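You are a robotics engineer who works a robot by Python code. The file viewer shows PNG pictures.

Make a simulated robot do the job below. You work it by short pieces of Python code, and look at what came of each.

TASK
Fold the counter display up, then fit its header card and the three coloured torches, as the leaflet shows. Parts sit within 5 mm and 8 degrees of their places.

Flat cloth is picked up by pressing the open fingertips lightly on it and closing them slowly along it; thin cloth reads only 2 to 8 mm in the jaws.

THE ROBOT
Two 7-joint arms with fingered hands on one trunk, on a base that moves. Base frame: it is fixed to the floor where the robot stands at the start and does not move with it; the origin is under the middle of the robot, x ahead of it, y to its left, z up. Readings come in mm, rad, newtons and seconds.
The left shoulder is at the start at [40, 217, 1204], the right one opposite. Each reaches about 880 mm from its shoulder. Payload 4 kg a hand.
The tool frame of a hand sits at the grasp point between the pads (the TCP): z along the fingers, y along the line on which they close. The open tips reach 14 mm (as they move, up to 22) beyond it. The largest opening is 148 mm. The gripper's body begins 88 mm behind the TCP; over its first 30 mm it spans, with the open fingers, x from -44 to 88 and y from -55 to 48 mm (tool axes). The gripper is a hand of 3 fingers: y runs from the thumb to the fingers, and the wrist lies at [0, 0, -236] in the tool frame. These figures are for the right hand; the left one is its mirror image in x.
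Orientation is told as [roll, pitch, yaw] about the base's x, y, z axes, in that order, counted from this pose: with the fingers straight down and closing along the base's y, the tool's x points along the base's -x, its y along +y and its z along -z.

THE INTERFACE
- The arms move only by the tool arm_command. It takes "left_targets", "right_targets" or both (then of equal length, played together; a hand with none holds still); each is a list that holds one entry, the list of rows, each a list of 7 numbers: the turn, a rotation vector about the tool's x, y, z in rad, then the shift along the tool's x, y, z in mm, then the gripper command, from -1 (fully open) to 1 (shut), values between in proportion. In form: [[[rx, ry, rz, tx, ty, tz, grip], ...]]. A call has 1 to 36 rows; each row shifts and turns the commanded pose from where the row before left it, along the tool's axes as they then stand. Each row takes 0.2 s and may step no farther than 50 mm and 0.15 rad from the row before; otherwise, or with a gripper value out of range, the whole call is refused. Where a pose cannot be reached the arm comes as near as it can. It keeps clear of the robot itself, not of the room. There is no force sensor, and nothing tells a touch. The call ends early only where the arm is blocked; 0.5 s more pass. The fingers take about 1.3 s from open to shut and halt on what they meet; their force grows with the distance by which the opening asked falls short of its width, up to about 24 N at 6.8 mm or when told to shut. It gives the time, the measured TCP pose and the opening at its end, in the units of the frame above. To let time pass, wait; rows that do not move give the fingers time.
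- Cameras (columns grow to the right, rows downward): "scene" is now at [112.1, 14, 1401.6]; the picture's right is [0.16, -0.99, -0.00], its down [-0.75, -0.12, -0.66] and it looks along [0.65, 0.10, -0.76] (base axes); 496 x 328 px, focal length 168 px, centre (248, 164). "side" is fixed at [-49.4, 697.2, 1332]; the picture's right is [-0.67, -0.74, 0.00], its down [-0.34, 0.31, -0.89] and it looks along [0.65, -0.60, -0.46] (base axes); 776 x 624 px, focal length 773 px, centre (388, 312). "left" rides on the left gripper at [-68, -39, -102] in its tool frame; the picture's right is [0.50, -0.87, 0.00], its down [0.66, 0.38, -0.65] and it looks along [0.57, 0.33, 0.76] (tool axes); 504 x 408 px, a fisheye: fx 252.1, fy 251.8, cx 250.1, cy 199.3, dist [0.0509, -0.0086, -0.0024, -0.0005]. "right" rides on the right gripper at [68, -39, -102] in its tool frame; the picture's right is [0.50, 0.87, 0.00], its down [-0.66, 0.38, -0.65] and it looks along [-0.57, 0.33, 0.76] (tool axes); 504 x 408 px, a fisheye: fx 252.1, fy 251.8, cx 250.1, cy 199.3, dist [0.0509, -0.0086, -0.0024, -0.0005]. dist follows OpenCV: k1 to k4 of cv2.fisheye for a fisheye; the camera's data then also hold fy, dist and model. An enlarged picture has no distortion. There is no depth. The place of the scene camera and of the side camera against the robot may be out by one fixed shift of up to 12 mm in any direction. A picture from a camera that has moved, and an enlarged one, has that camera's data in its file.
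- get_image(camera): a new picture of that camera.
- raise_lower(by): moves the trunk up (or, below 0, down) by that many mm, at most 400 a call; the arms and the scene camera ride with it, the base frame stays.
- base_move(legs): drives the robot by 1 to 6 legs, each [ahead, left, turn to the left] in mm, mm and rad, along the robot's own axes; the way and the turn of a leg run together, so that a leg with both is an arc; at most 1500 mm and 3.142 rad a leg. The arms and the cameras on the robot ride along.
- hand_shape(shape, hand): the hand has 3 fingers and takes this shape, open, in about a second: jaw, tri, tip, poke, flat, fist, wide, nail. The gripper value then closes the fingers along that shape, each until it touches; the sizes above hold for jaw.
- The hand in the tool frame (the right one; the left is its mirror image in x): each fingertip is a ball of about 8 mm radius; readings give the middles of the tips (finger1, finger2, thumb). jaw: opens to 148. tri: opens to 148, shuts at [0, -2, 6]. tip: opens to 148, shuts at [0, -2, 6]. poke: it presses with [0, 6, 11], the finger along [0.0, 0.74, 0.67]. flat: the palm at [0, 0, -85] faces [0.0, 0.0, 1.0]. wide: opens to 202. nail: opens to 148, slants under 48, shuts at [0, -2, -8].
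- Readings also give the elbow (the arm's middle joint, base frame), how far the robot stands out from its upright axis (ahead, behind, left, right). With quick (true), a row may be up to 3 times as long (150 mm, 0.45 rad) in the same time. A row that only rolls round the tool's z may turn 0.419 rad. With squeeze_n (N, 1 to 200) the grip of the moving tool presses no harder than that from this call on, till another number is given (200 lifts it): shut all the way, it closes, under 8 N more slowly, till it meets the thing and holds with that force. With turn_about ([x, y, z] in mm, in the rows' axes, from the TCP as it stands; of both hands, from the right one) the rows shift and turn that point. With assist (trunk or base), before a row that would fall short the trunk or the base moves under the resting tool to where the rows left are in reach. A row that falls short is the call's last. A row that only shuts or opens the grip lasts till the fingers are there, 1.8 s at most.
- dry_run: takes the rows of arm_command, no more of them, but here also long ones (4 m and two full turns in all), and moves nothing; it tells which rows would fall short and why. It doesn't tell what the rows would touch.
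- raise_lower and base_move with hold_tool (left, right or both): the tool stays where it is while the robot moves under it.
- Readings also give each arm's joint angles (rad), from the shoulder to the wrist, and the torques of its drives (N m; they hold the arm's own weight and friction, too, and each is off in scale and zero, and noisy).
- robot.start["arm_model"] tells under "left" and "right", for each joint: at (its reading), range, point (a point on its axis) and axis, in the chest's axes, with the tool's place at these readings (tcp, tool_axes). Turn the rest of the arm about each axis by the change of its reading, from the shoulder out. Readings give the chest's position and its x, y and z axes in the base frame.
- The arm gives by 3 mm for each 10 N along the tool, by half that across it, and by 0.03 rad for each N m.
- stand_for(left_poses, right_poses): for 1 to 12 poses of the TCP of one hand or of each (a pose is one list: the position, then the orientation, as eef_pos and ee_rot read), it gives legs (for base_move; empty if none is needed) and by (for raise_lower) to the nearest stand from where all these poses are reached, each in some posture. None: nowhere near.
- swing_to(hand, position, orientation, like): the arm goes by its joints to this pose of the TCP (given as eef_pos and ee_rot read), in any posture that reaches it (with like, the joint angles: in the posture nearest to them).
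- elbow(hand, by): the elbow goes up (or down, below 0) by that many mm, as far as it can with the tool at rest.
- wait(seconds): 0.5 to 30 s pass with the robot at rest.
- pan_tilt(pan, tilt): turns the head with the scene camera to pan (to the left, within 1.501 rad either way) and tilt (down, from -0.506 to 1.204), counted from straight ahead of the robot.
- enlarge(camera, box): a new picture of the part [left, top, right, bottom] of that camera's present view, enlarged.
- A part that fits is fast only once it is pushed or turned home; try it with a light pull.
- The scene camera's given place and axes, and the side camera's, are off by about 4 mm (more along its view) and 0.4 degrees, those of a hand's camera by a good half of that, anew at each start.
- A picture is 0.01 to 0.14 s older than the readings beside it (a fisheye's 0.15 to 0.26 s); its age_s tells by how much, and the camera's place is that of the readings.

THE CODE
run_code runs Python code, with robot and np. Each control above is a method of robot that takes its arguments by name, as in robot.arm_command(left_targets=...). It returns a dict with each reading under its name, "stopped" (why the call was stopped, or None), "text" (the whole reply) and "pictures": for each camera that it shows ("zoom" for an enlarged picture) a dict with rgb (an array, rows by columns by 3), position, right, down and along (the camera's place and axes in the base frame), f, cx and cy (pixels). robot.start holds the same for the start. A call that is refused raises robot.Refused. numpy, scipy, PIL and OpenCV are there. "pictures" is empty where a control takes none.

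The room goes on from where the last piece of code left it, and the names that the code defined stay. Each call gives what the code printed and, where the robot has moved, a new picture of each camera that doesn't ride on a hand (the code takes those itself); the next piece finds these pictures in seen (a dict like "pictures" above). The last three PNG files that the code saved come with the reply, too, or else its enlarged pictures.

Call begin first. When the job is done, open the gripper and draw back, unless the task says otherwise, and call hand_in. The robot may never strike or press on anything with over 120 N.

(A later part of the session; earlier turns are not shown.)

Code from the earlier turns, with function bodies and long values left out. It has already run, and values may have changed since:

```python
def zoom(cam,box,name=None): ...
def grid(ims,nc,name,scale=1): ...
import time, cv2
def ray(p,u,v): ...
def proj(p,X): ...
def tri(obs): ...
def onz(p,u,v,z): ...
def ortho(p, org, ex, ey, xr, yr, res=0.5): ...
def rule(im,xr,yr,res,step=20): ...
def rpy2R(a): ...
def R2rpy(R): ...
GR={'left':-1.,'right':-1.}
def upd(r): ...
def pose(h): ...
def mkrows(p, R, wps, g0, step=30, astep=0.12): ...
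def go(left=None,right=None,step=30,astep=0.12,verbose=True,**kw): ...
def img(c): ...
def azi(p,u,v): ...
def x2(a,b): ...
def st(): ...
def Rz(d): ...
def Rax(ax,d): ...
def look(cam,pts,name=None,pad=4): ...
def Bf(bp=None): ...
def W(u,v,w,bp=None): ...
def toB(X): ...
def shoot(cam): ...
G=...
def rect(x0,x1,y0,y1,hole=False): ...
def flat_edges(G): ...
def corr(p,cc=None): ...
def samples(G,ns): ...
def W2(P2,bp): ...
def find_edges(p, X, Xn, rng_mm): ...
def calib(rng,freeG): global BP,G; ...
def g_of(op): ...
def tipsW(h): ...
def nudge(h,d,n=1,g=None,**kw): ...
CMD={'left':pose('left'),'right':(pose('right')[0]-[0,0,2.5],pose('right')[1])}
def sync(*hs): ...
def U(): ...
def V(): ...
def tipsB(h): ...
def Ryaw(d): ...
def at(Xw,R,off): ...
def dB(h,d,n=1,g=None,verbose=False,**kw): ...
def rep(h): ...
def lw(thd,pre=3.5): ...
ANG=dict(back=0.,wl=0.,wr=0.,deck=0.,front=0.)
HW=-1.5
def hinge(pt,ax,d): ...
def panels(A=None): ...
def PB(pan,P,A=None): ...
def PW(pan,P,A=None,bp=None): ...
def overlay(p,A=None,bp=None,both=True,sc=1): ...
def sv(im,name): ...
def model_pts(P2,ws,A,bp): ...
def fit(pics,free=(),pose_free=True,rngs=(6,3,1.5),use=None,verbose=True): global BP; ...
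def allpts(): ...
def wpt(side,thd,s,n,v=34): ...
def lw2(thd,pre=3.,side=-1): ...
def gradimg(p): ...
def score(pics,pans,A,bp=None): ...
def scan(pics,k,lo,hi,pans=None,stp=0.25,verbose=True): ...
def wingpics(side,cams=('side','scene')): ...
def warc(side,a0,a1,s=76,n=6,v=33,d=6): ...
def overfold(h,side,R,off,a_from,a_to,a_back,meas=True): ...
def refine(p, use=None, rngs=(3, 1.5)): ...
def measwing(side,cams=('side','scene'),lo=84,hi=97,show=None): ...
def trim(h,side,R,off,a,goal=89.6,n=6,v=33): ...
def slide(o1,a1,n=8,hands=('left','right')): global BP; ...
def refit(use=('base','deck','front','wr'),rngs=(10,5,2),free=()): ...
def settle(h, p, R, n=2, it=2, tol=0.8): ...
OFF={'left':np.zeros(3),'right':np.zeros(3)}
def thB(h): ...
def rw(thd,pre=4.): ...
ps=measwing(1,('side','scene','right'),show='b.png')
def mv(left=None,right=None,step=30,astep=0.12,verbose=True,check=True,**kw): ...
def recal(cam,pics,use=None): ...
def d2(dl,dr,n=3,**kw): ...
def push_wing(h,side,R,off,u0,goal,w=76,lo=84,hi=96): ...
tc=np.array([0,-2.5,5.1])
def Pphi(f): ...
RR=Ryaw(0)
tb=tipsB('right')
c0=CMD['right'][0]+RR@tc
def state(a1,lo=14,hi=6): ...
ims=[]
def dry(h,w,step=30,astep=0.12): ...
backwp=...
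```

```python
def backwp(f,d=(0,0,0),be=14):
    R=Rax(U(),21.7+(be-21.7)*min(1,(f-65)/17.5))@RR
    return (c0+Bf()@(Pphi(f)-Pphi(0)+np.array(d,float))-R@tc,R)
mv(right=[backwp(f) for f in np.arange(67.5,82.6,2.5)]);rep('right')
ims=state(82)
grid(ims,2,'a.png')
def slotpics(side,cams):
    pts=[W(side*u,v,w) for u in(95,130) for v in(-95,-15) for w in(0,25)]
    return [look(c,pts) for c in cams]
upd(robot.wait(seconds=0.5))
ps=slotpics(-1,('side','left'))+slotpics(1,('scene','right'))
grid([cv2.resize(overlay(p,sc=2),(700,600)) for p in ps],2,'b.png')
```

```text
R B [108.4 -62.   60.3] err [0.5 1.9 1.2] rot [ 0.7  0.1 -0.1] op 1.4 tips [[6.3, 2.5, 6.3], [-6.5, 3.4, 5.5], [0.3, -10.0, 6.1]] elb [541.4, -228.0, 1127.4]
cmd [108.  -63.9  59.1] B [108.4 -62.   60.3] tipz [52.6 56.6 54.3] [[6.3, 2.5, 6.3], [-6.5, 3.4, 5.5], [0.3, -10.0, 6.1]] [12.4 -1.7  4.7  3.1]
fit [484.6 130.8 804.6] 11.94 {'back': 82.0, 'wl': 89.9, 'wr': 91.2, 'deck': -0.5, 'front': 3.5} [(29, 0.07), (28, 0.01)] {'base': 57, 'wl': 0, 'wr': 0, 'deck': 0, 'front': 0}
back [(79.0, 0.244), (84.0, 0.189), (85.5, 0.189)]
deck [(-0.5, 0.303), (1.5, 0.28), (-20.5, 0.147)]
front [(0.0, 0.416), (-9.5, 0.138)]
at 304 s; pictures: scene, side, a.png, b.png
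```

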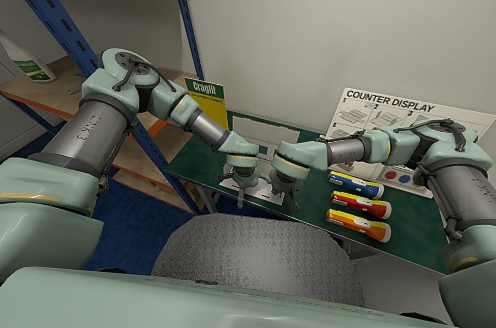

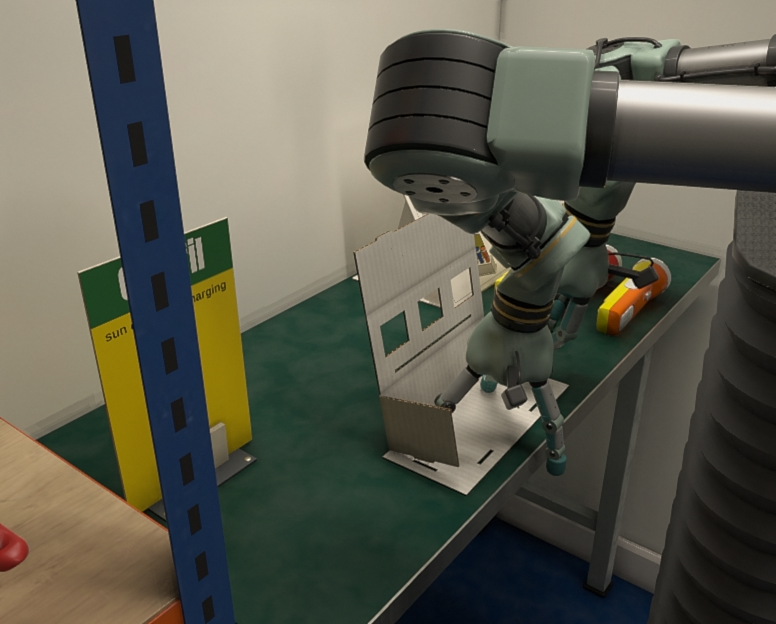

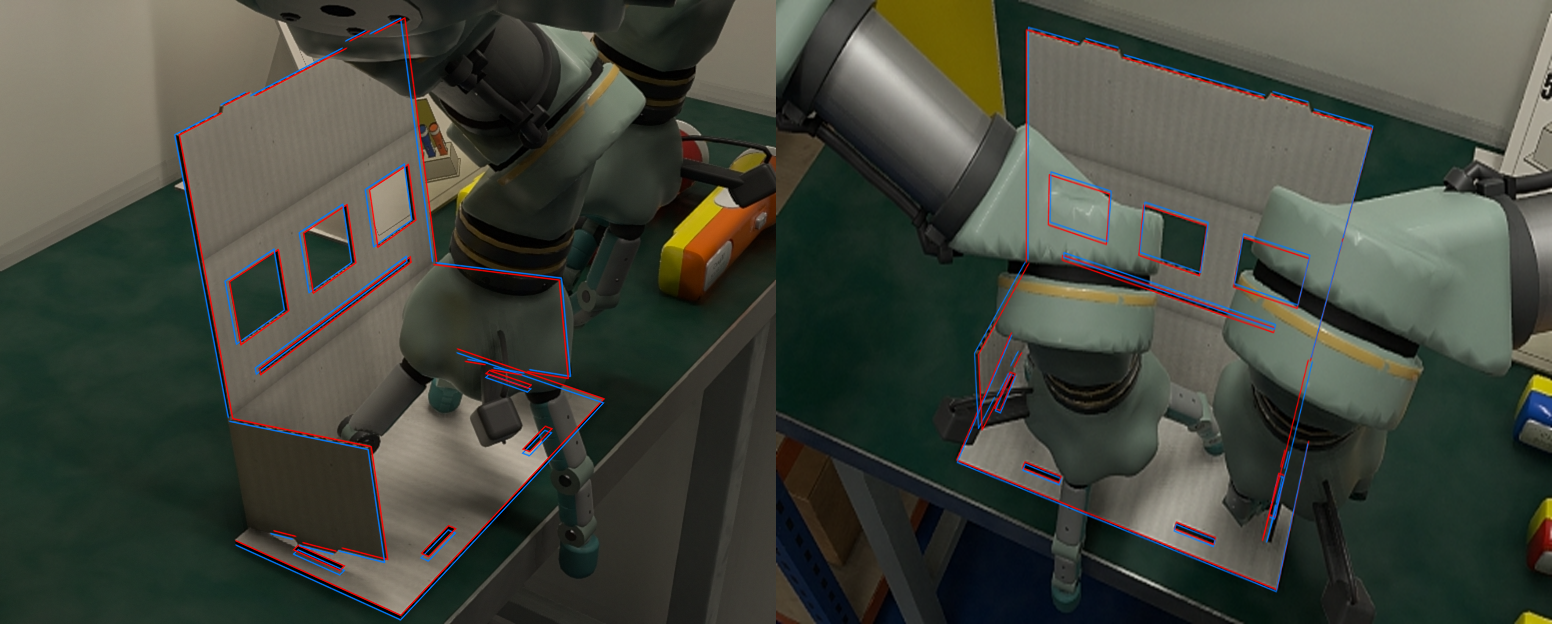

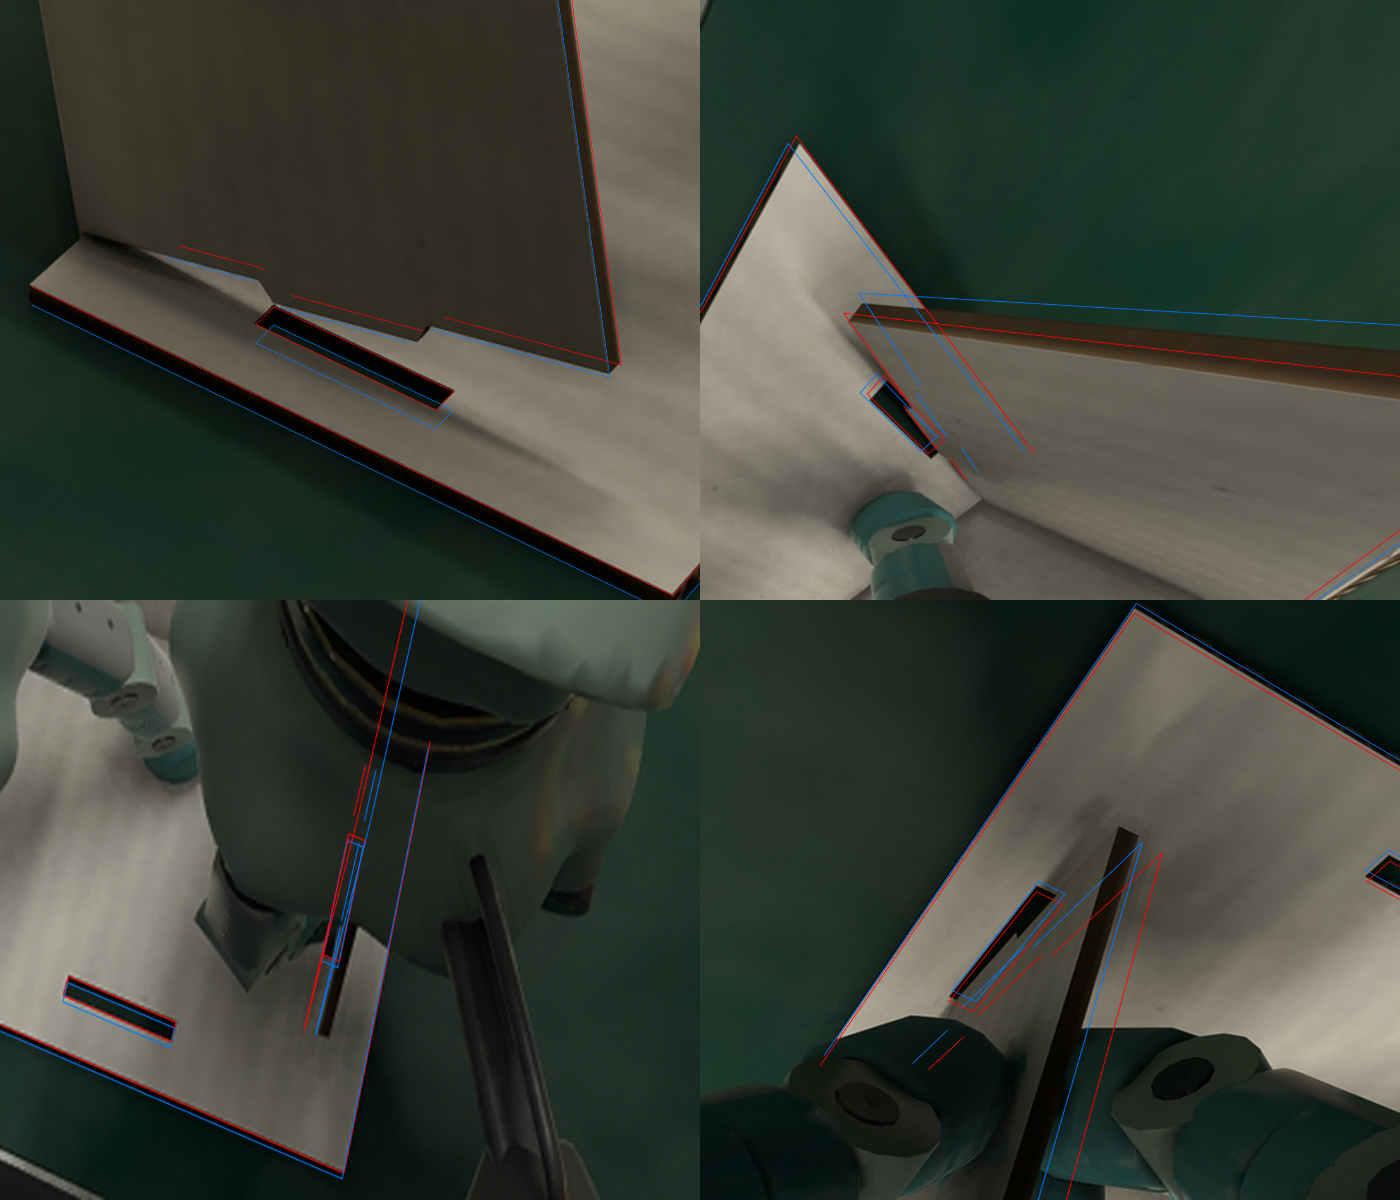

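```python
def wingmeas(name=None,b0=None):
    upd(robot.wait(seconds=0.5))
    big=look('side',allpts(),None,8);scan([big],'back',ANG['back']-4,ANG['back']+8,pans=['deck','front','wl'],stp=0.25)
    ps=slotpics(-1,('side','left'))+slotpics(1,('scene','right'))
    for p in(ps[1],ps[3]): refine(p,['base'],(3,1.5))
    scan([ps[0]],'wl',86,94,stp=0.1);scan([ps[2]],'wr',86,94,stp=0.1);scan([ps[3]],'wr',86,94,stp=0.1)
    if name: grid([cv2.resize(overlay(p,sc=2),(700,600)) for p in ps],2,name)
    return ps
mv(right=[backwp(f) for f in(85,87)]);rep('right')
ANG['back']=83;ps=wingmeas('b.png')
```

```text
R B [108.  -67.   55.8] err [-0.   1.1  1.9] rot [ 0.7  0.1 -0.1] op 1.4 tips [[6.3, 2.5, 6.3], [-6.5, 3.4, 5.5], [0.3, -10.0, 6.1]] elb [539.8, -228.5, 1118.9]
cmd [108.  -68.1  53.9] B [108.  -67.   55.8] tipz [48.1 52.1 49.8] [[6.3, 2.5, 6.3], [-6.5, 3.4, 5.5], [0.3, -10.0, 6.1]] [12.  -1.8  4.8  2.9]
back [(83.0, 0.176), (84.0, 0.146), (87.25, 0.059)]
wl [(89.69999999999979, 0.079), (89.3999999999998, 0.068), (87.7999999999999, 0.057)]
wr [(88.99999999999983, 0.081), (90.69999999999973, 0.062), (87.59999999999991, 0.054)]
wr [(89.09999999999982, 0.106), (87.09999999999994, 0.067), (90.89999999999972, 0.048)]
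at 305 s; pictures: scene, side, b.png
```

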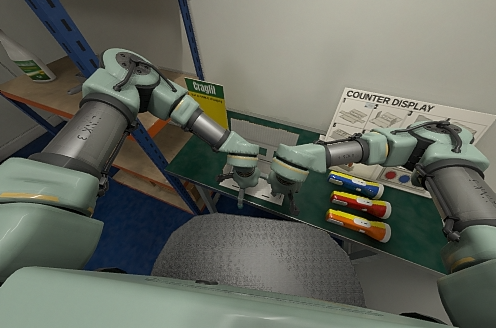

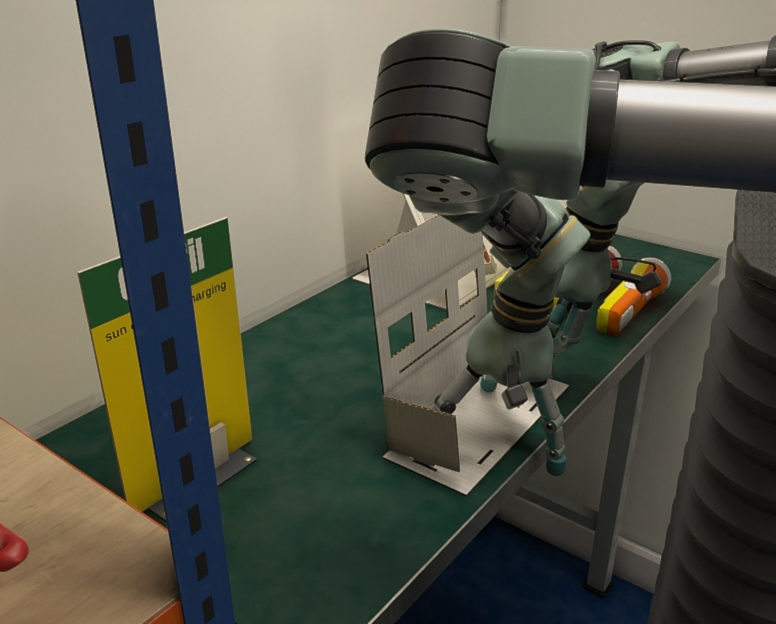

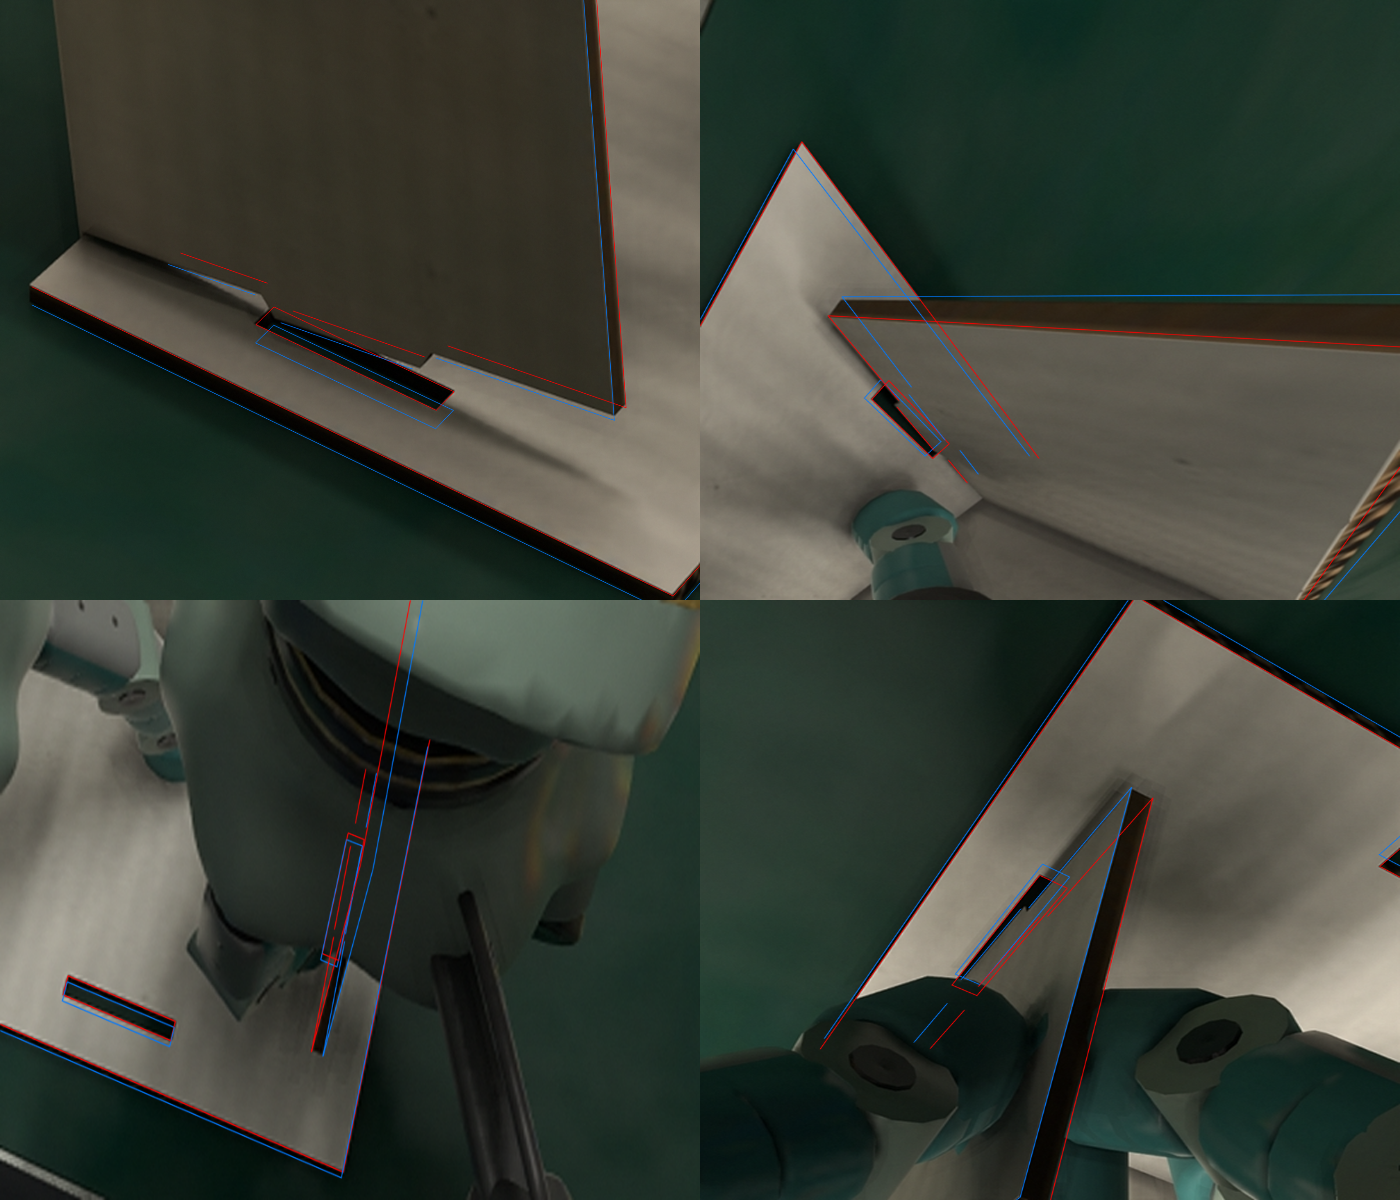

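```python
dd=(-1.0,0,0)
mv(right=[backwp(f,dd) for f in(87,89)],verbose=False);rep('right')
ps=wingmeas('a.png')
mv(right=[backwp(f,dd) for f in(91,93)],verbose=False);rep('right')
ps=wingmeas('b.png')
```

```text
cmd [107.  -69.8  51.5] B [105.7 -69.2  53.5] tipz [45.8 49.8 47.5] [[6.3, 2.5, 6.3], [-6.5, 3.4, 5.5], [0.3, -10.0, 6.1]] [12.2 -1.9  4.6  1.9]
back [(85.25, 0.176), (86.5, 0.143), (86.0, 0.143)]
wl [(89.5999999999998, 0.075), (89.29999999999981, 0.073), (87.7999999999999, 0.061)]
wr [(89.69999999999979, 0.084), (91.3999999999997, 0.06), (91.69999999999968, 0.058)]
wr [(89.79999999999978, 0.104), (87.99999999999989, 0.083), (86.59999999999997, 0.046)]
cmd [107.  -72.9  46.5] B [107.9 -71.9  48.3] tipz [40.6 44.6 42.3] [[6.3, 2.5, 6.3], [-6.5, 3.4, 5.5], [0.3, -10.0, 6.1]] [11.9 -2.4  3.9  3.1]
back [(88.75, 0.18), (90.0, 0.148), (92.0, 0.064)]
wl [(89.5999999999998, 0.09), (87.6999999999999, 0.085), (89.19999999999982, 0.085)]
wr [(89.29999999999981, 0.076), (91.09999999999971, 0.055), (89.89999999999978, 0.053)]
wr [(89.4999999999998, 0.102), (87.49999999999991, 0.077), (88.99999999999983, 0.046)]
at 308 s; pictures: scene, side, a.png, b.png
```

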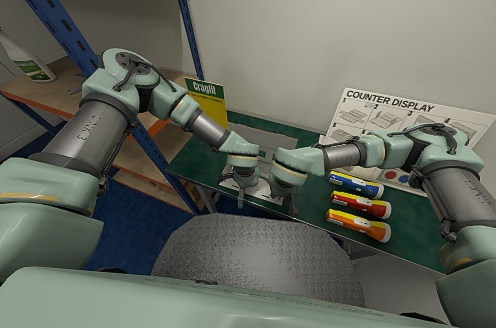

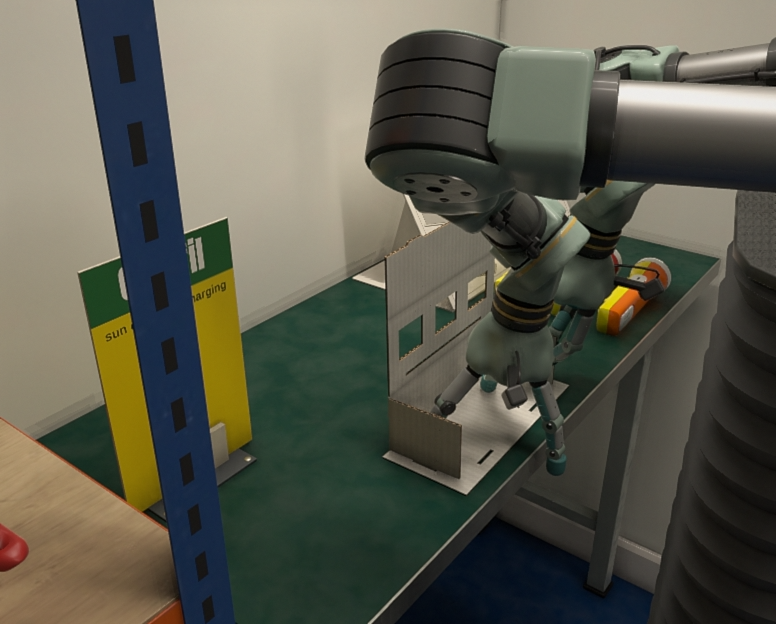

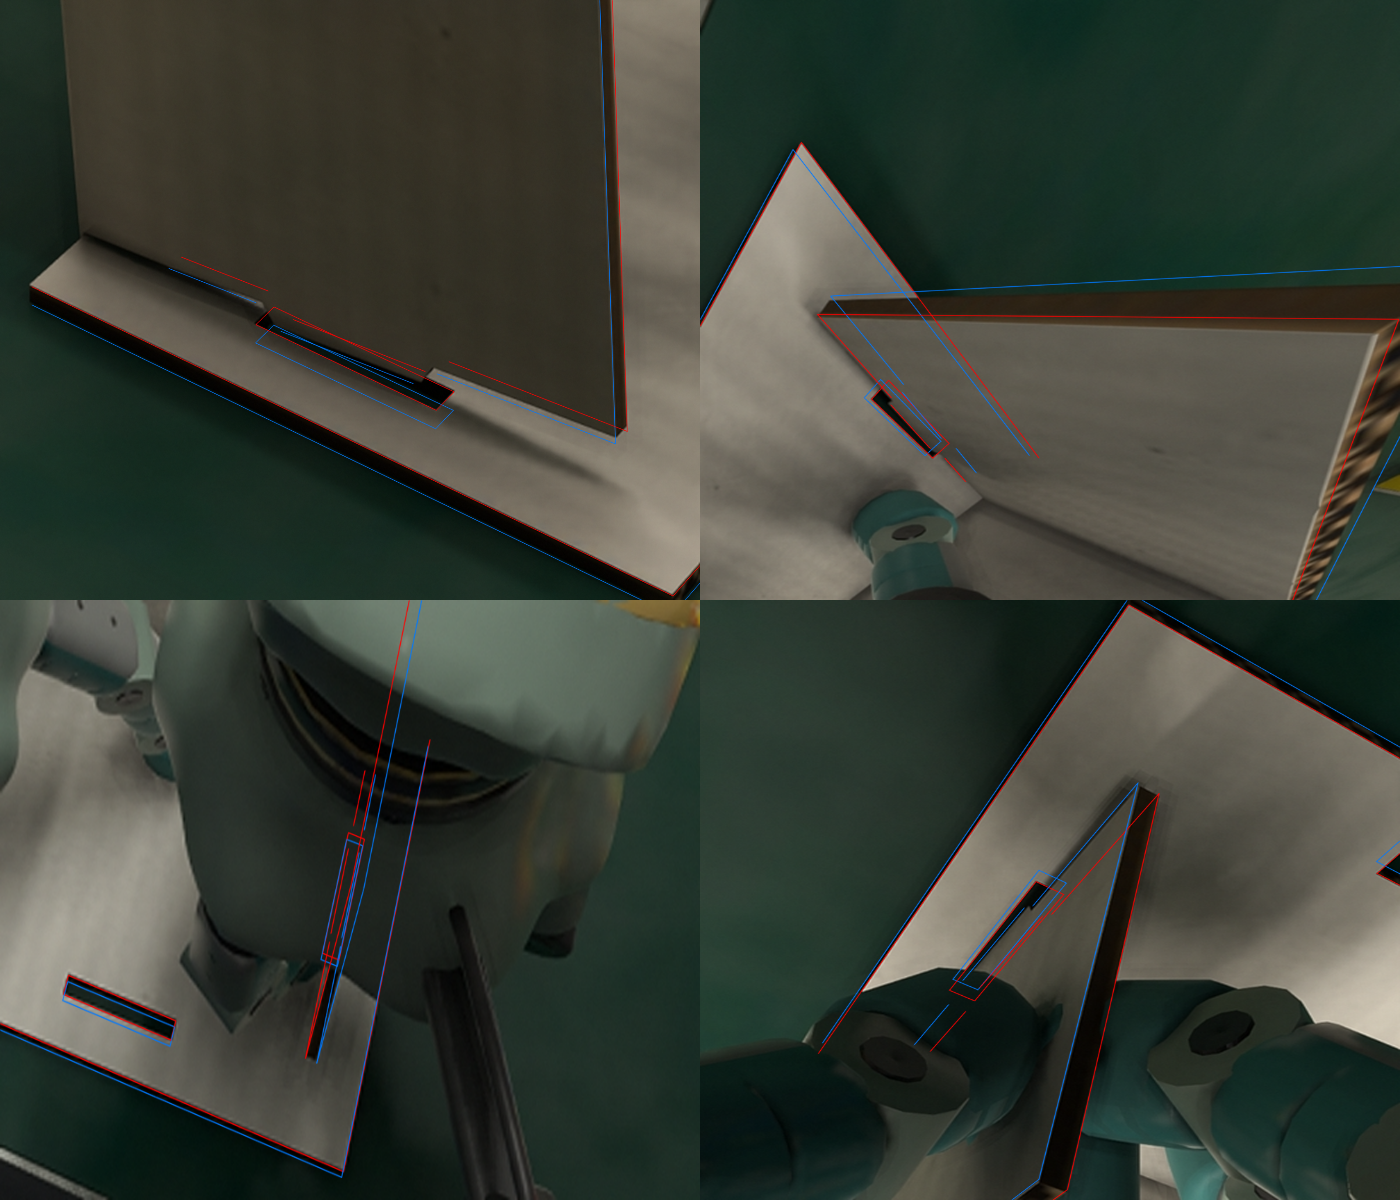

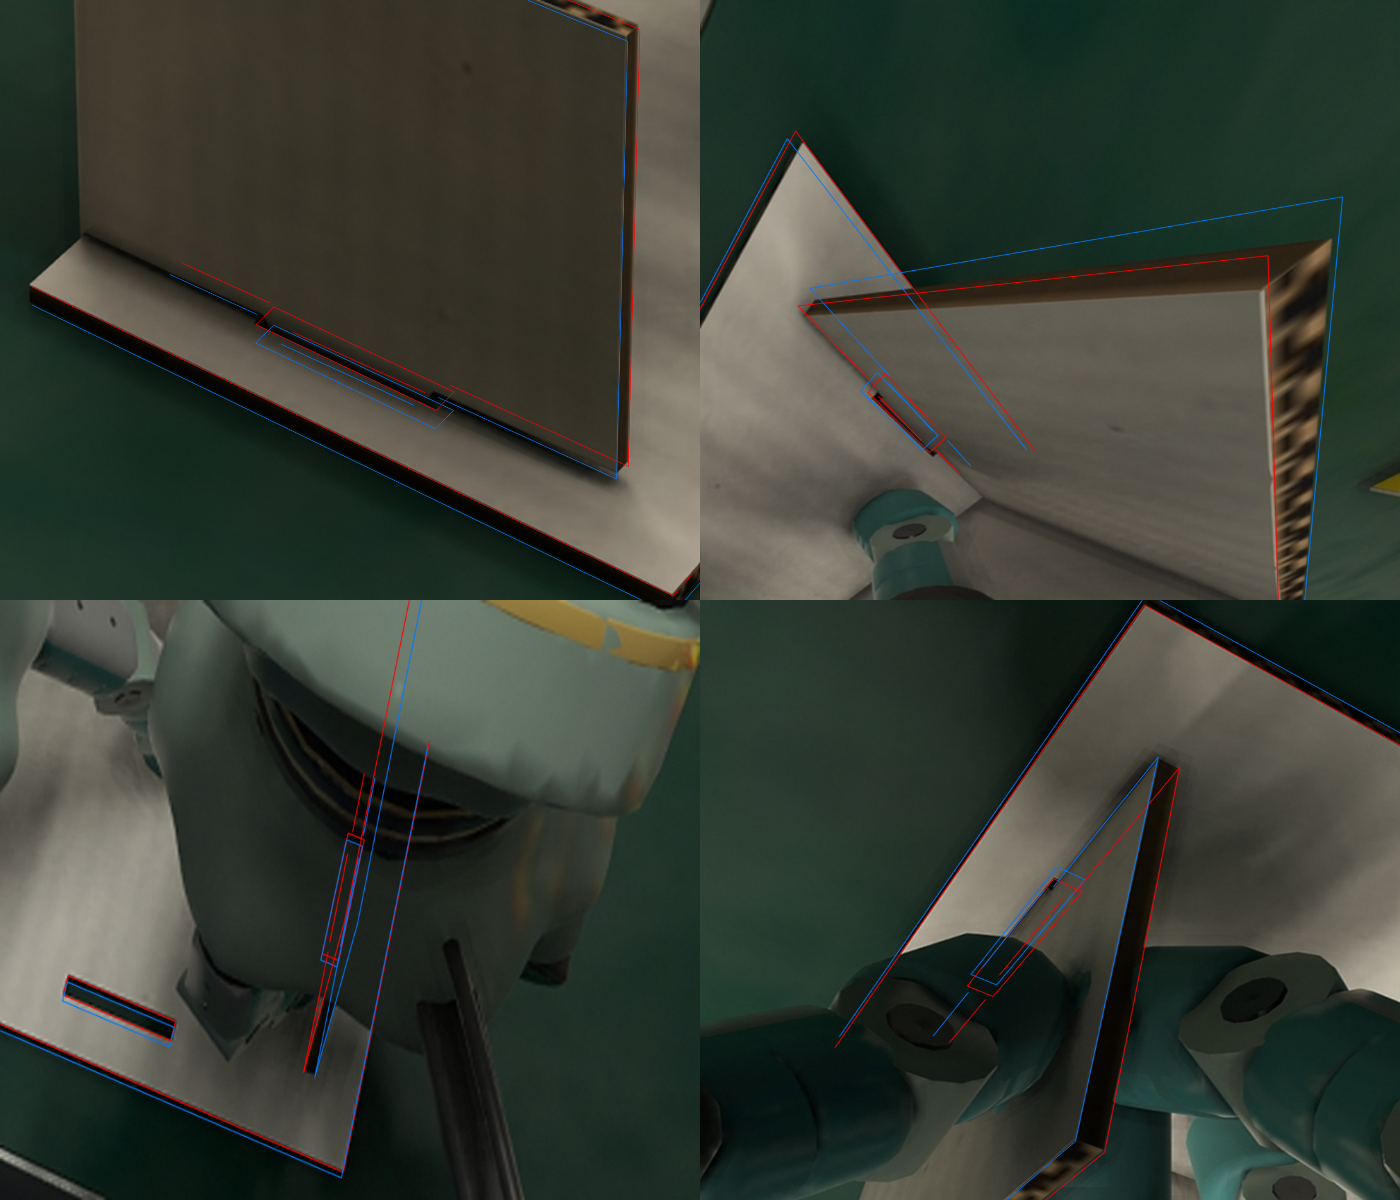

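```python
def backang():
    big=look('side',allpts(),None,8);return scan([big],'back',78,94,pans=['deck','front','wl'],stp=0.2)
dd=(-1.3,0,0)
for f in(95,97,99):
    mv(right=[(*backwp(f,dd),None,2)],verbose=False);rep('right');backang()
ps=wingmeas('a.png')
for f in(94,91,89):
    mv(right=[(*backwp(f,dd),None,2)],verbose=False);rep('right');backang()
```

```text
cmd [106.7 -74.4  43.9] B [107.9 -72.2  47.9] tipz [40.5 44.2 41.9] [[5.4, 3.1, 6.2], [-6.5, 3.4, 5.5], [0.3, -10.0, 6.1]] [10.4 -2.8  3.4  3.3]
back [(88.80000000000015, 0.181), (90.00000000000017, 0.148), (92.0000000000002, 0.063)]
cmd [106.7 -75.7  41.3] B [107.5 -73.7  45.3] tipz [39.3 41.6 39.3] [[4.5, 3.0, 5.0], [-6.5, 3.4, 5.5], [0.3, -10.0, 6.1]] [ 9.3 -3.7  3.5  3.5]
back [(90.60000000000018, 0.185), (91.8000000000002, 0.15), (86.20000000000012, 0.042)]
cmd [106.7 -77.   38.6] B [107.6 -74.3  44.4] tipz [38.4 41.  38.4] [[4.5, 3.0, 5.0], [-6.9, 2.7, 5.3], [0.3, -10.0, 6.1]] [ 7.  -4.4  2.1  3.4]
back [(90.60000000000018, 0.186), (91.8000000000002, 0.15), (84.8000000000001, 0.041)]
back [(90.60000000000018, 0.185), (91.85000000000018, 0.148), (93.85000000000018, 0.064)]
wl [(89.3999999999998, 0.108), (89.09999999999982, 0.097), (90.99999999999972, 0.08)]
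wr [(89.5999999999998, 0.06), (91.2999999999997, 0.039), (87.59999999999991, 0.036)]
wr [(89.79999999999978, 0.091), (89.5999999999998, 0.09), (87.7999999999999, 0.079)]
cmd [106.7 -73.7  45.2] B [107.6 -73.8  45.3] tipz [38.7 42.1 39.4] [[6.3, 4.0, 5.2], [-6.2, 2.8, 4.9], [0.3, -10.0, 6.1]] [12.7 -1.   5.3  2.6]
back [(90.60000000000018, 0.186), (91.6000000000002, 0.149), (84.8000000000001, 0.04)]
cmd [106.7 -71.4  49. ] B [107.1 -72.   46.1] tipz [39.5 42.9 40.2] [[6.3, 4.0, 5.2], [-6.2, 2.8, 4.9], [0.3, -10.0, 6.1]] [17.1 -1.1  7.5  2.5]
back [(89.80000000000017, 0.171), (91.00000000000018, 0.152), (93.60000000000022, 0.065)]
cmd [106.7 -69.8  51.5] B [106.6 -69.9  48.7] tipz [42.1 45.5 42.7] [[6.3, 4.0, 5.2], [-6.2, 2.8, 4.9], [0.3, -10.0, 6.1]] [17.1 -1.   7.3  2.6]
back [(88.20000000000014, 0.157), (88.60000000000015, 0.155), (89.40000000000016, 0.153)]
at 314 s; pictures: scene, side, a.png
```

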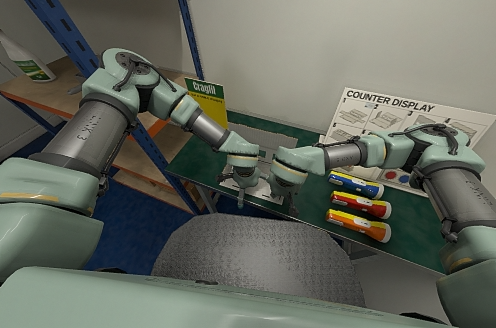

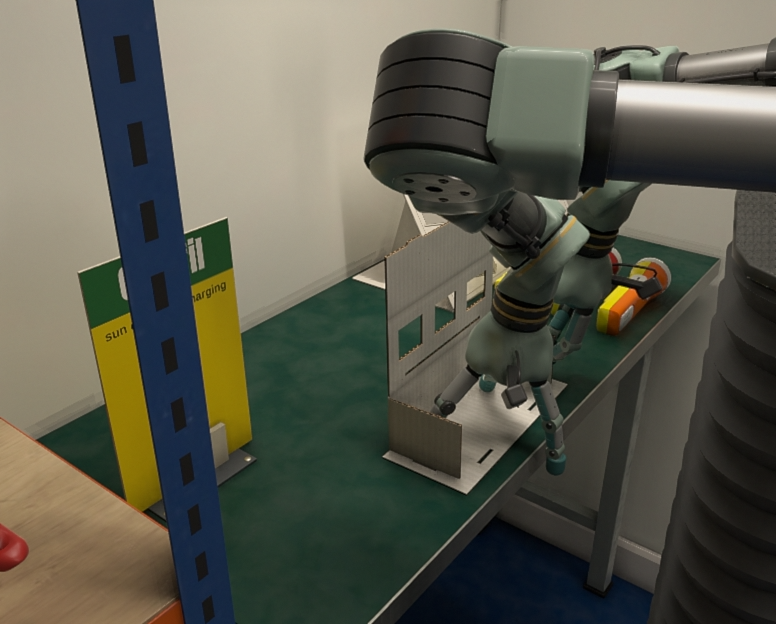

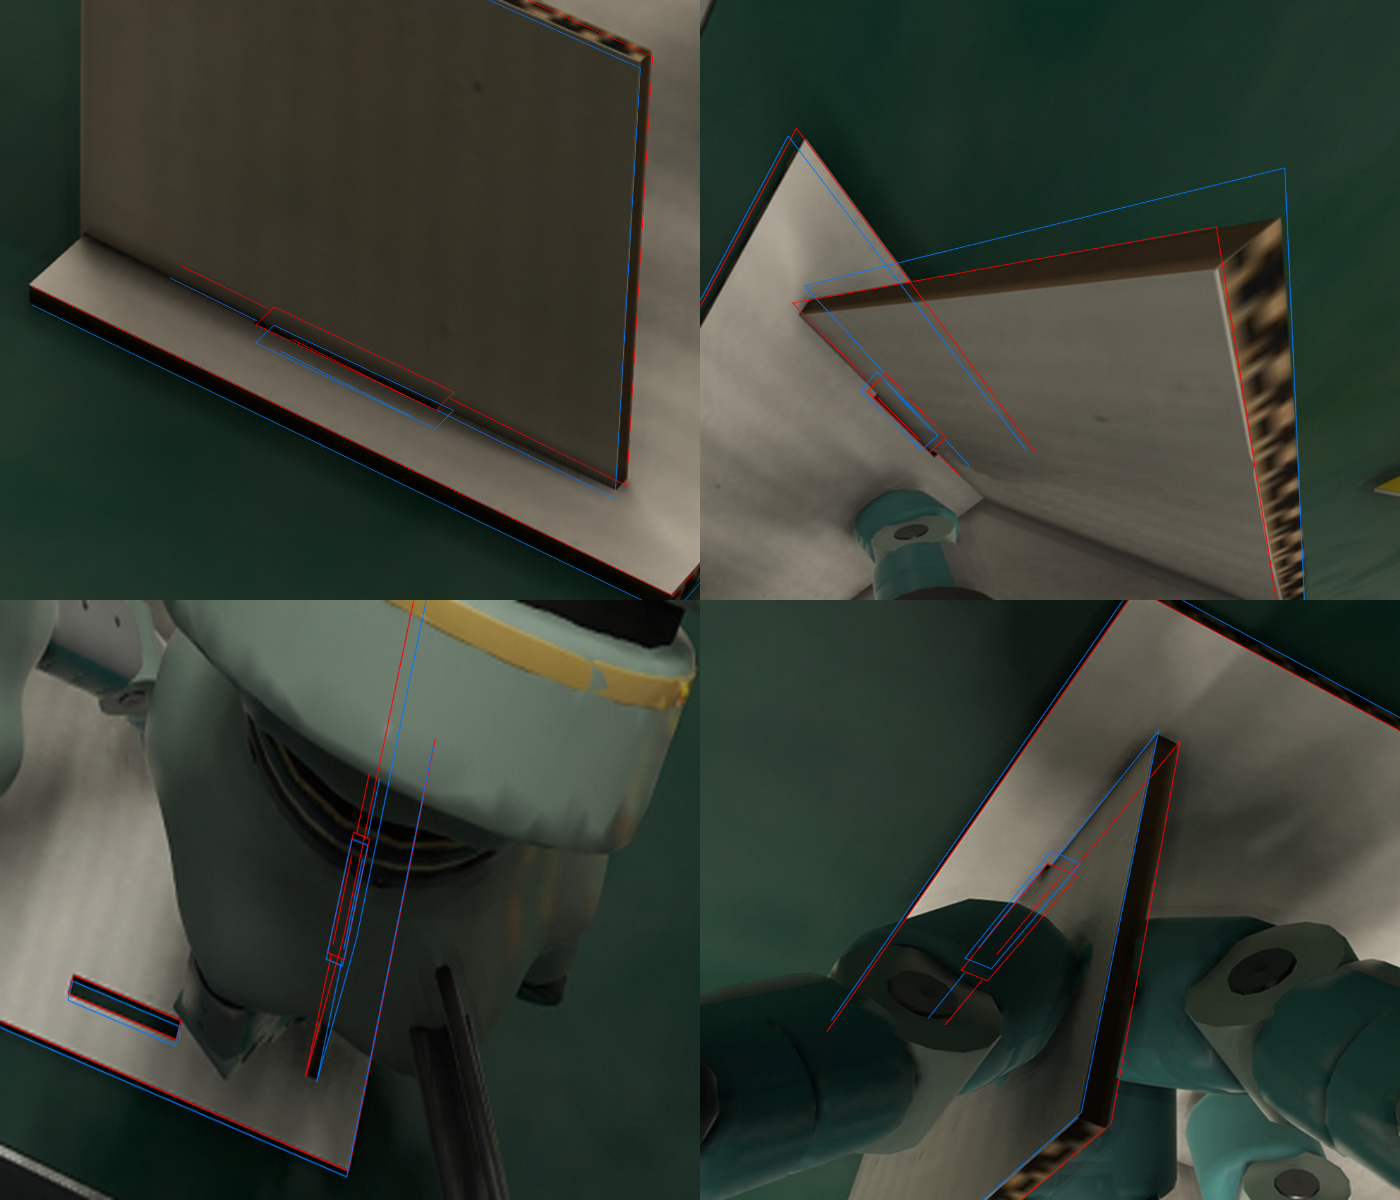

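```python
for f in(94,98,95):
    mv(right=[(*backwp(f,dd),None,2)],verbose=False);rep('right');backang()
mv(right=[(None,None,g_of(36),1)],verbose=False,squeeze_n=200)
upd(robot.wait(seconds=1))
p1=look('side',allpts(),None,8);p2=look('scene',allpts(),None,6)
fit([p1,p2],use=['base'],rngs=(4,2));backang()
grid([overlay(p1),cv2.resize(overlay(p2,sc=2),(776,624))],2,'a.png')
```

```text
cmd [106.7 -73.7  45.2] B [105.9 -70.5  45.6] tipz [38.9 42.4 39.6] [[5.9, 2.8, 5.4], [-6.2, 2.8, 4.9], [0.3, -10.0, 6.1]] [10.9 -3.1  4.1  4.3]
back [(88.20000000000014, 0.163), (89.40000000000016, 0.152), (91.8000000000002, 0.065)]
cmd [106.7 -76.4  40. ] B [106.9 -73.4  45.6] tipz [38.9 42.4 39.6] [[5.9, 2.8, 5.4], [-6.2, 2.8, 4.9], [0.3, -10.0, 6.1]] [ 7.8 -4.7  3.1  4.2]
back [(90.00000000000017, 0.168), (91.20000000000019, 0.153), (93.40000000000022, 0.066)]
cmd [106.7 -74.4  43.9] B [106.9 -73.4  46. ] tipz [39.3 42.8 40. ] [[5.9, 2.8, 5.4], [-6.2, 2.8, 4.9], [0.3, -10.0, 6.1]] [10.7 -3.5  5.1  4.1]
back [(90.00000000000017, 0.169), (91.20000000000019, 0.152), (93.40000000000022, 0.066)]
fit [485.6 131.1 804.6] 12.35 {'back': 90.0, 'wl': 89.4, 'wr': 89.8, 'deck': -0.5, 'front': 0.0} [(21, 0.07), (19, 0.0)] {'base': 40, 'wl': 0, 'wr': 0, 'deck': 0, 'front': 0}
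back [(90.60000000000018, 0.184), (91.6000000000002, 0.15), (88.20000000000014, 0.068)]
at 319 s; pictures: scene, side, a.png
```

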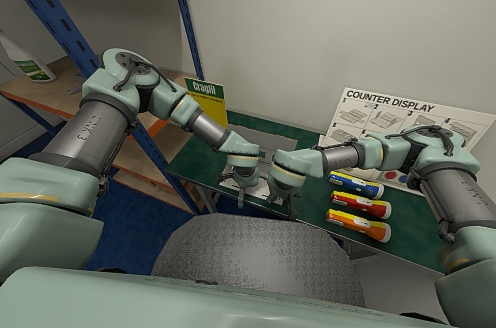

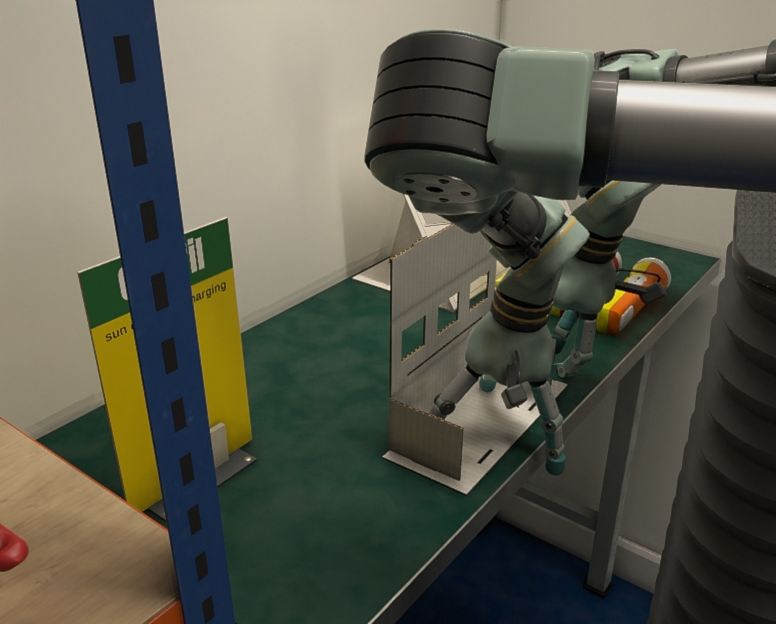

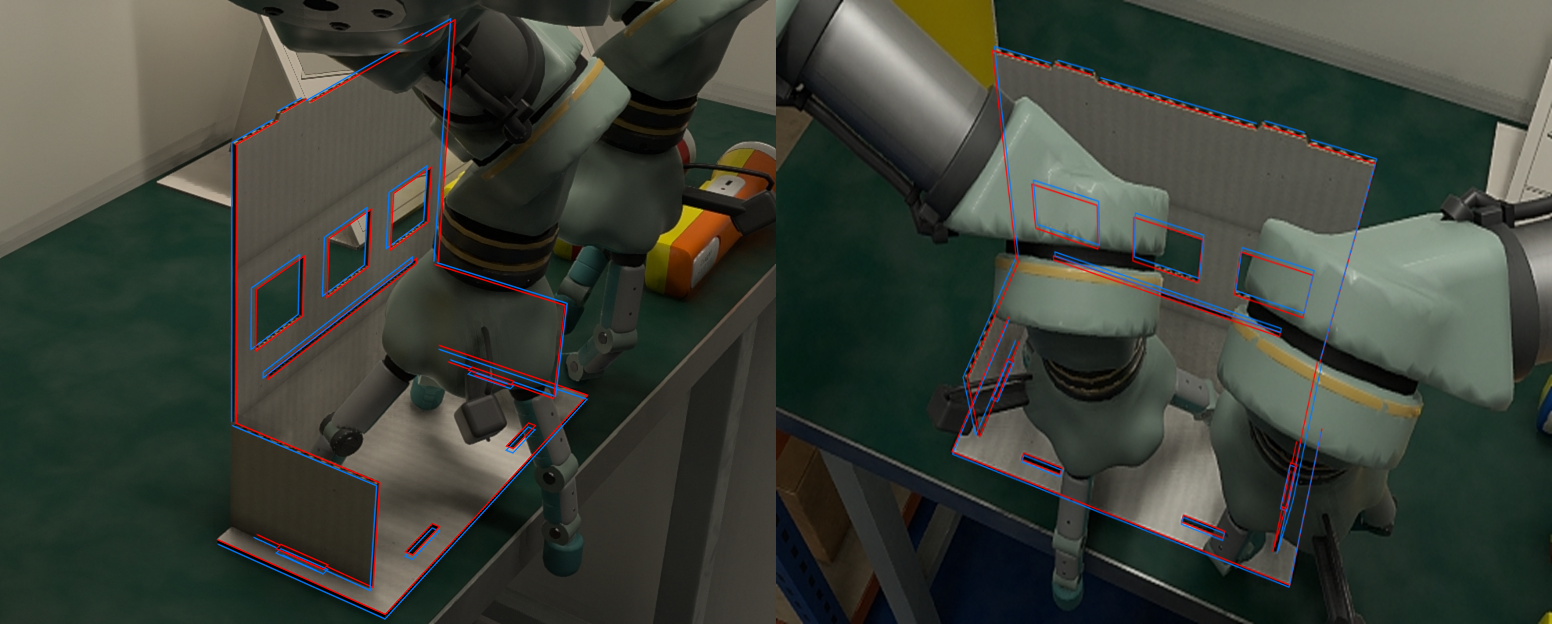

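```python
ANG.update(back=90.3,wl=89.7,wr=89.8,deck=0,front=0)
mv(right=[(CMD['right'][0]+Bf()@np.array([0,-12,50]),None,None,3),(W(170,-70,150),Rax(U(),5)@Ryaw(10))])
mv(left=[(CMD['left'][0]+[0,0,25],None,None,3),(CMD['left'][0]+Bf()@np.array([0,-35,40]),None,None,3)])
p1,p2=refit(('base','deck','front'),(4,2),['back','deck','front'])
st()
midL=np.array([35.5,-20.5,6.])
RL4=Rax(U(),40)@Ryaw(150)
print(dry('left',[(at(W(-12,-62,30),RL4,midL),RL4),(at(W(-12,-62,0),RL4,midL),RL4)]))
def Rflap(psi,gam=6):
    s,c=np.sin(np.radians(psi)),np.cos(np.radians(psi));g=np.radians(gam)
    d=np.array([0,-s,c]);n=np.array([0,-c,-s]);z=np.array([-np.cos(g),0,0])+d*np.sin(g)
    return Bf()@np.stack([np.cross(n,z),n,z],1)
def piv(td,tf,r=59,u=100):
    return PW('front',[u,G['H']+G['D']+r,HW],{**ANG,'deck':td,'front':tf})
print(dry('right',[(piv(0,0,59,190),Rflap(0)),(piv(0,0),Rflap(0)),(piv(25,60),Rflap(85)),(piv(20,125),Rflap(145))],step=50,astep=0.15))
grid([overlay(p1),cv2.resize(overlay(p2,sc=2),(776,624))],2,'a.png')
```

```text
R B [170.7 -72.2 144.8] err [ 0.7 -2.2 -5.2] rot [-0.3  0.3 -0. ] op 35.9 tips [[21.7, 13.2, 6.1], [-22.7, 13.4, 5.5], [-0.6, -25.4, 5.6]] elb [545.0, -306.4, 1178.6]
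L B [ -18.2 -106.9   35.4] err [ 0.2  1.4 -1.3] rot [-0.  0.  0.] op 148.0 tips [[-71.4, 40.3, 6.3], [70.8, 41.2, 6.5], [0.9, -81.9, 6.2]] elb [290.7, 344.6, 1231.0]
fit [485.6 131.  804.6] 12.3 {'back': 90.3, 'wl': 89.7, 'wr': 89.8, 'deck': 0.0, 'front': 0.0} [(59, 0.12), (59, 0.01)] {'base': 118, 'wl': 0, 'wr': 0, 'deck': 0, 'front': 0}
left [377.3 126.  840. ] [ -4.    6.9 162. ] elbow [290.7, 344.6, 1231.0] q [1.723, 0.267, -2.21, 2.169, -2.299, 1.201, 2.501]
right [452.  -50.7 948.9] [-0.7 -4.8 22.2] elbow [547.9, -309.6, 1179.2] q [1.51, 0.637, -1.531, 2.32, -2.351, 2.0, 2.639]
[56.1, -84.3, 0.443] [465.0, 276.0, 364.0, 473.0] [60.7, -84.6, 1194.2]
left hand would fall short: row 4, 5, 6 (row 4: joint 5, 7 at its end (1 is at the shoulder); short by 6.0 mm and 0.105 rad; another posture of the arm reaches the last pose; with assist the robot looks for a place from which the rows are in reach)
right hand would fall short: row 4, 5, 6, 7 (row 4: joint 4 at its end (1 is at the shoulder); short by 5.0 mm and 0.122 rad; another posture of the arm reaches the last pose; with assist the robot looks for a place from which the rows are in reach)
at 323 s; pictures: scene, side, a.png
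```

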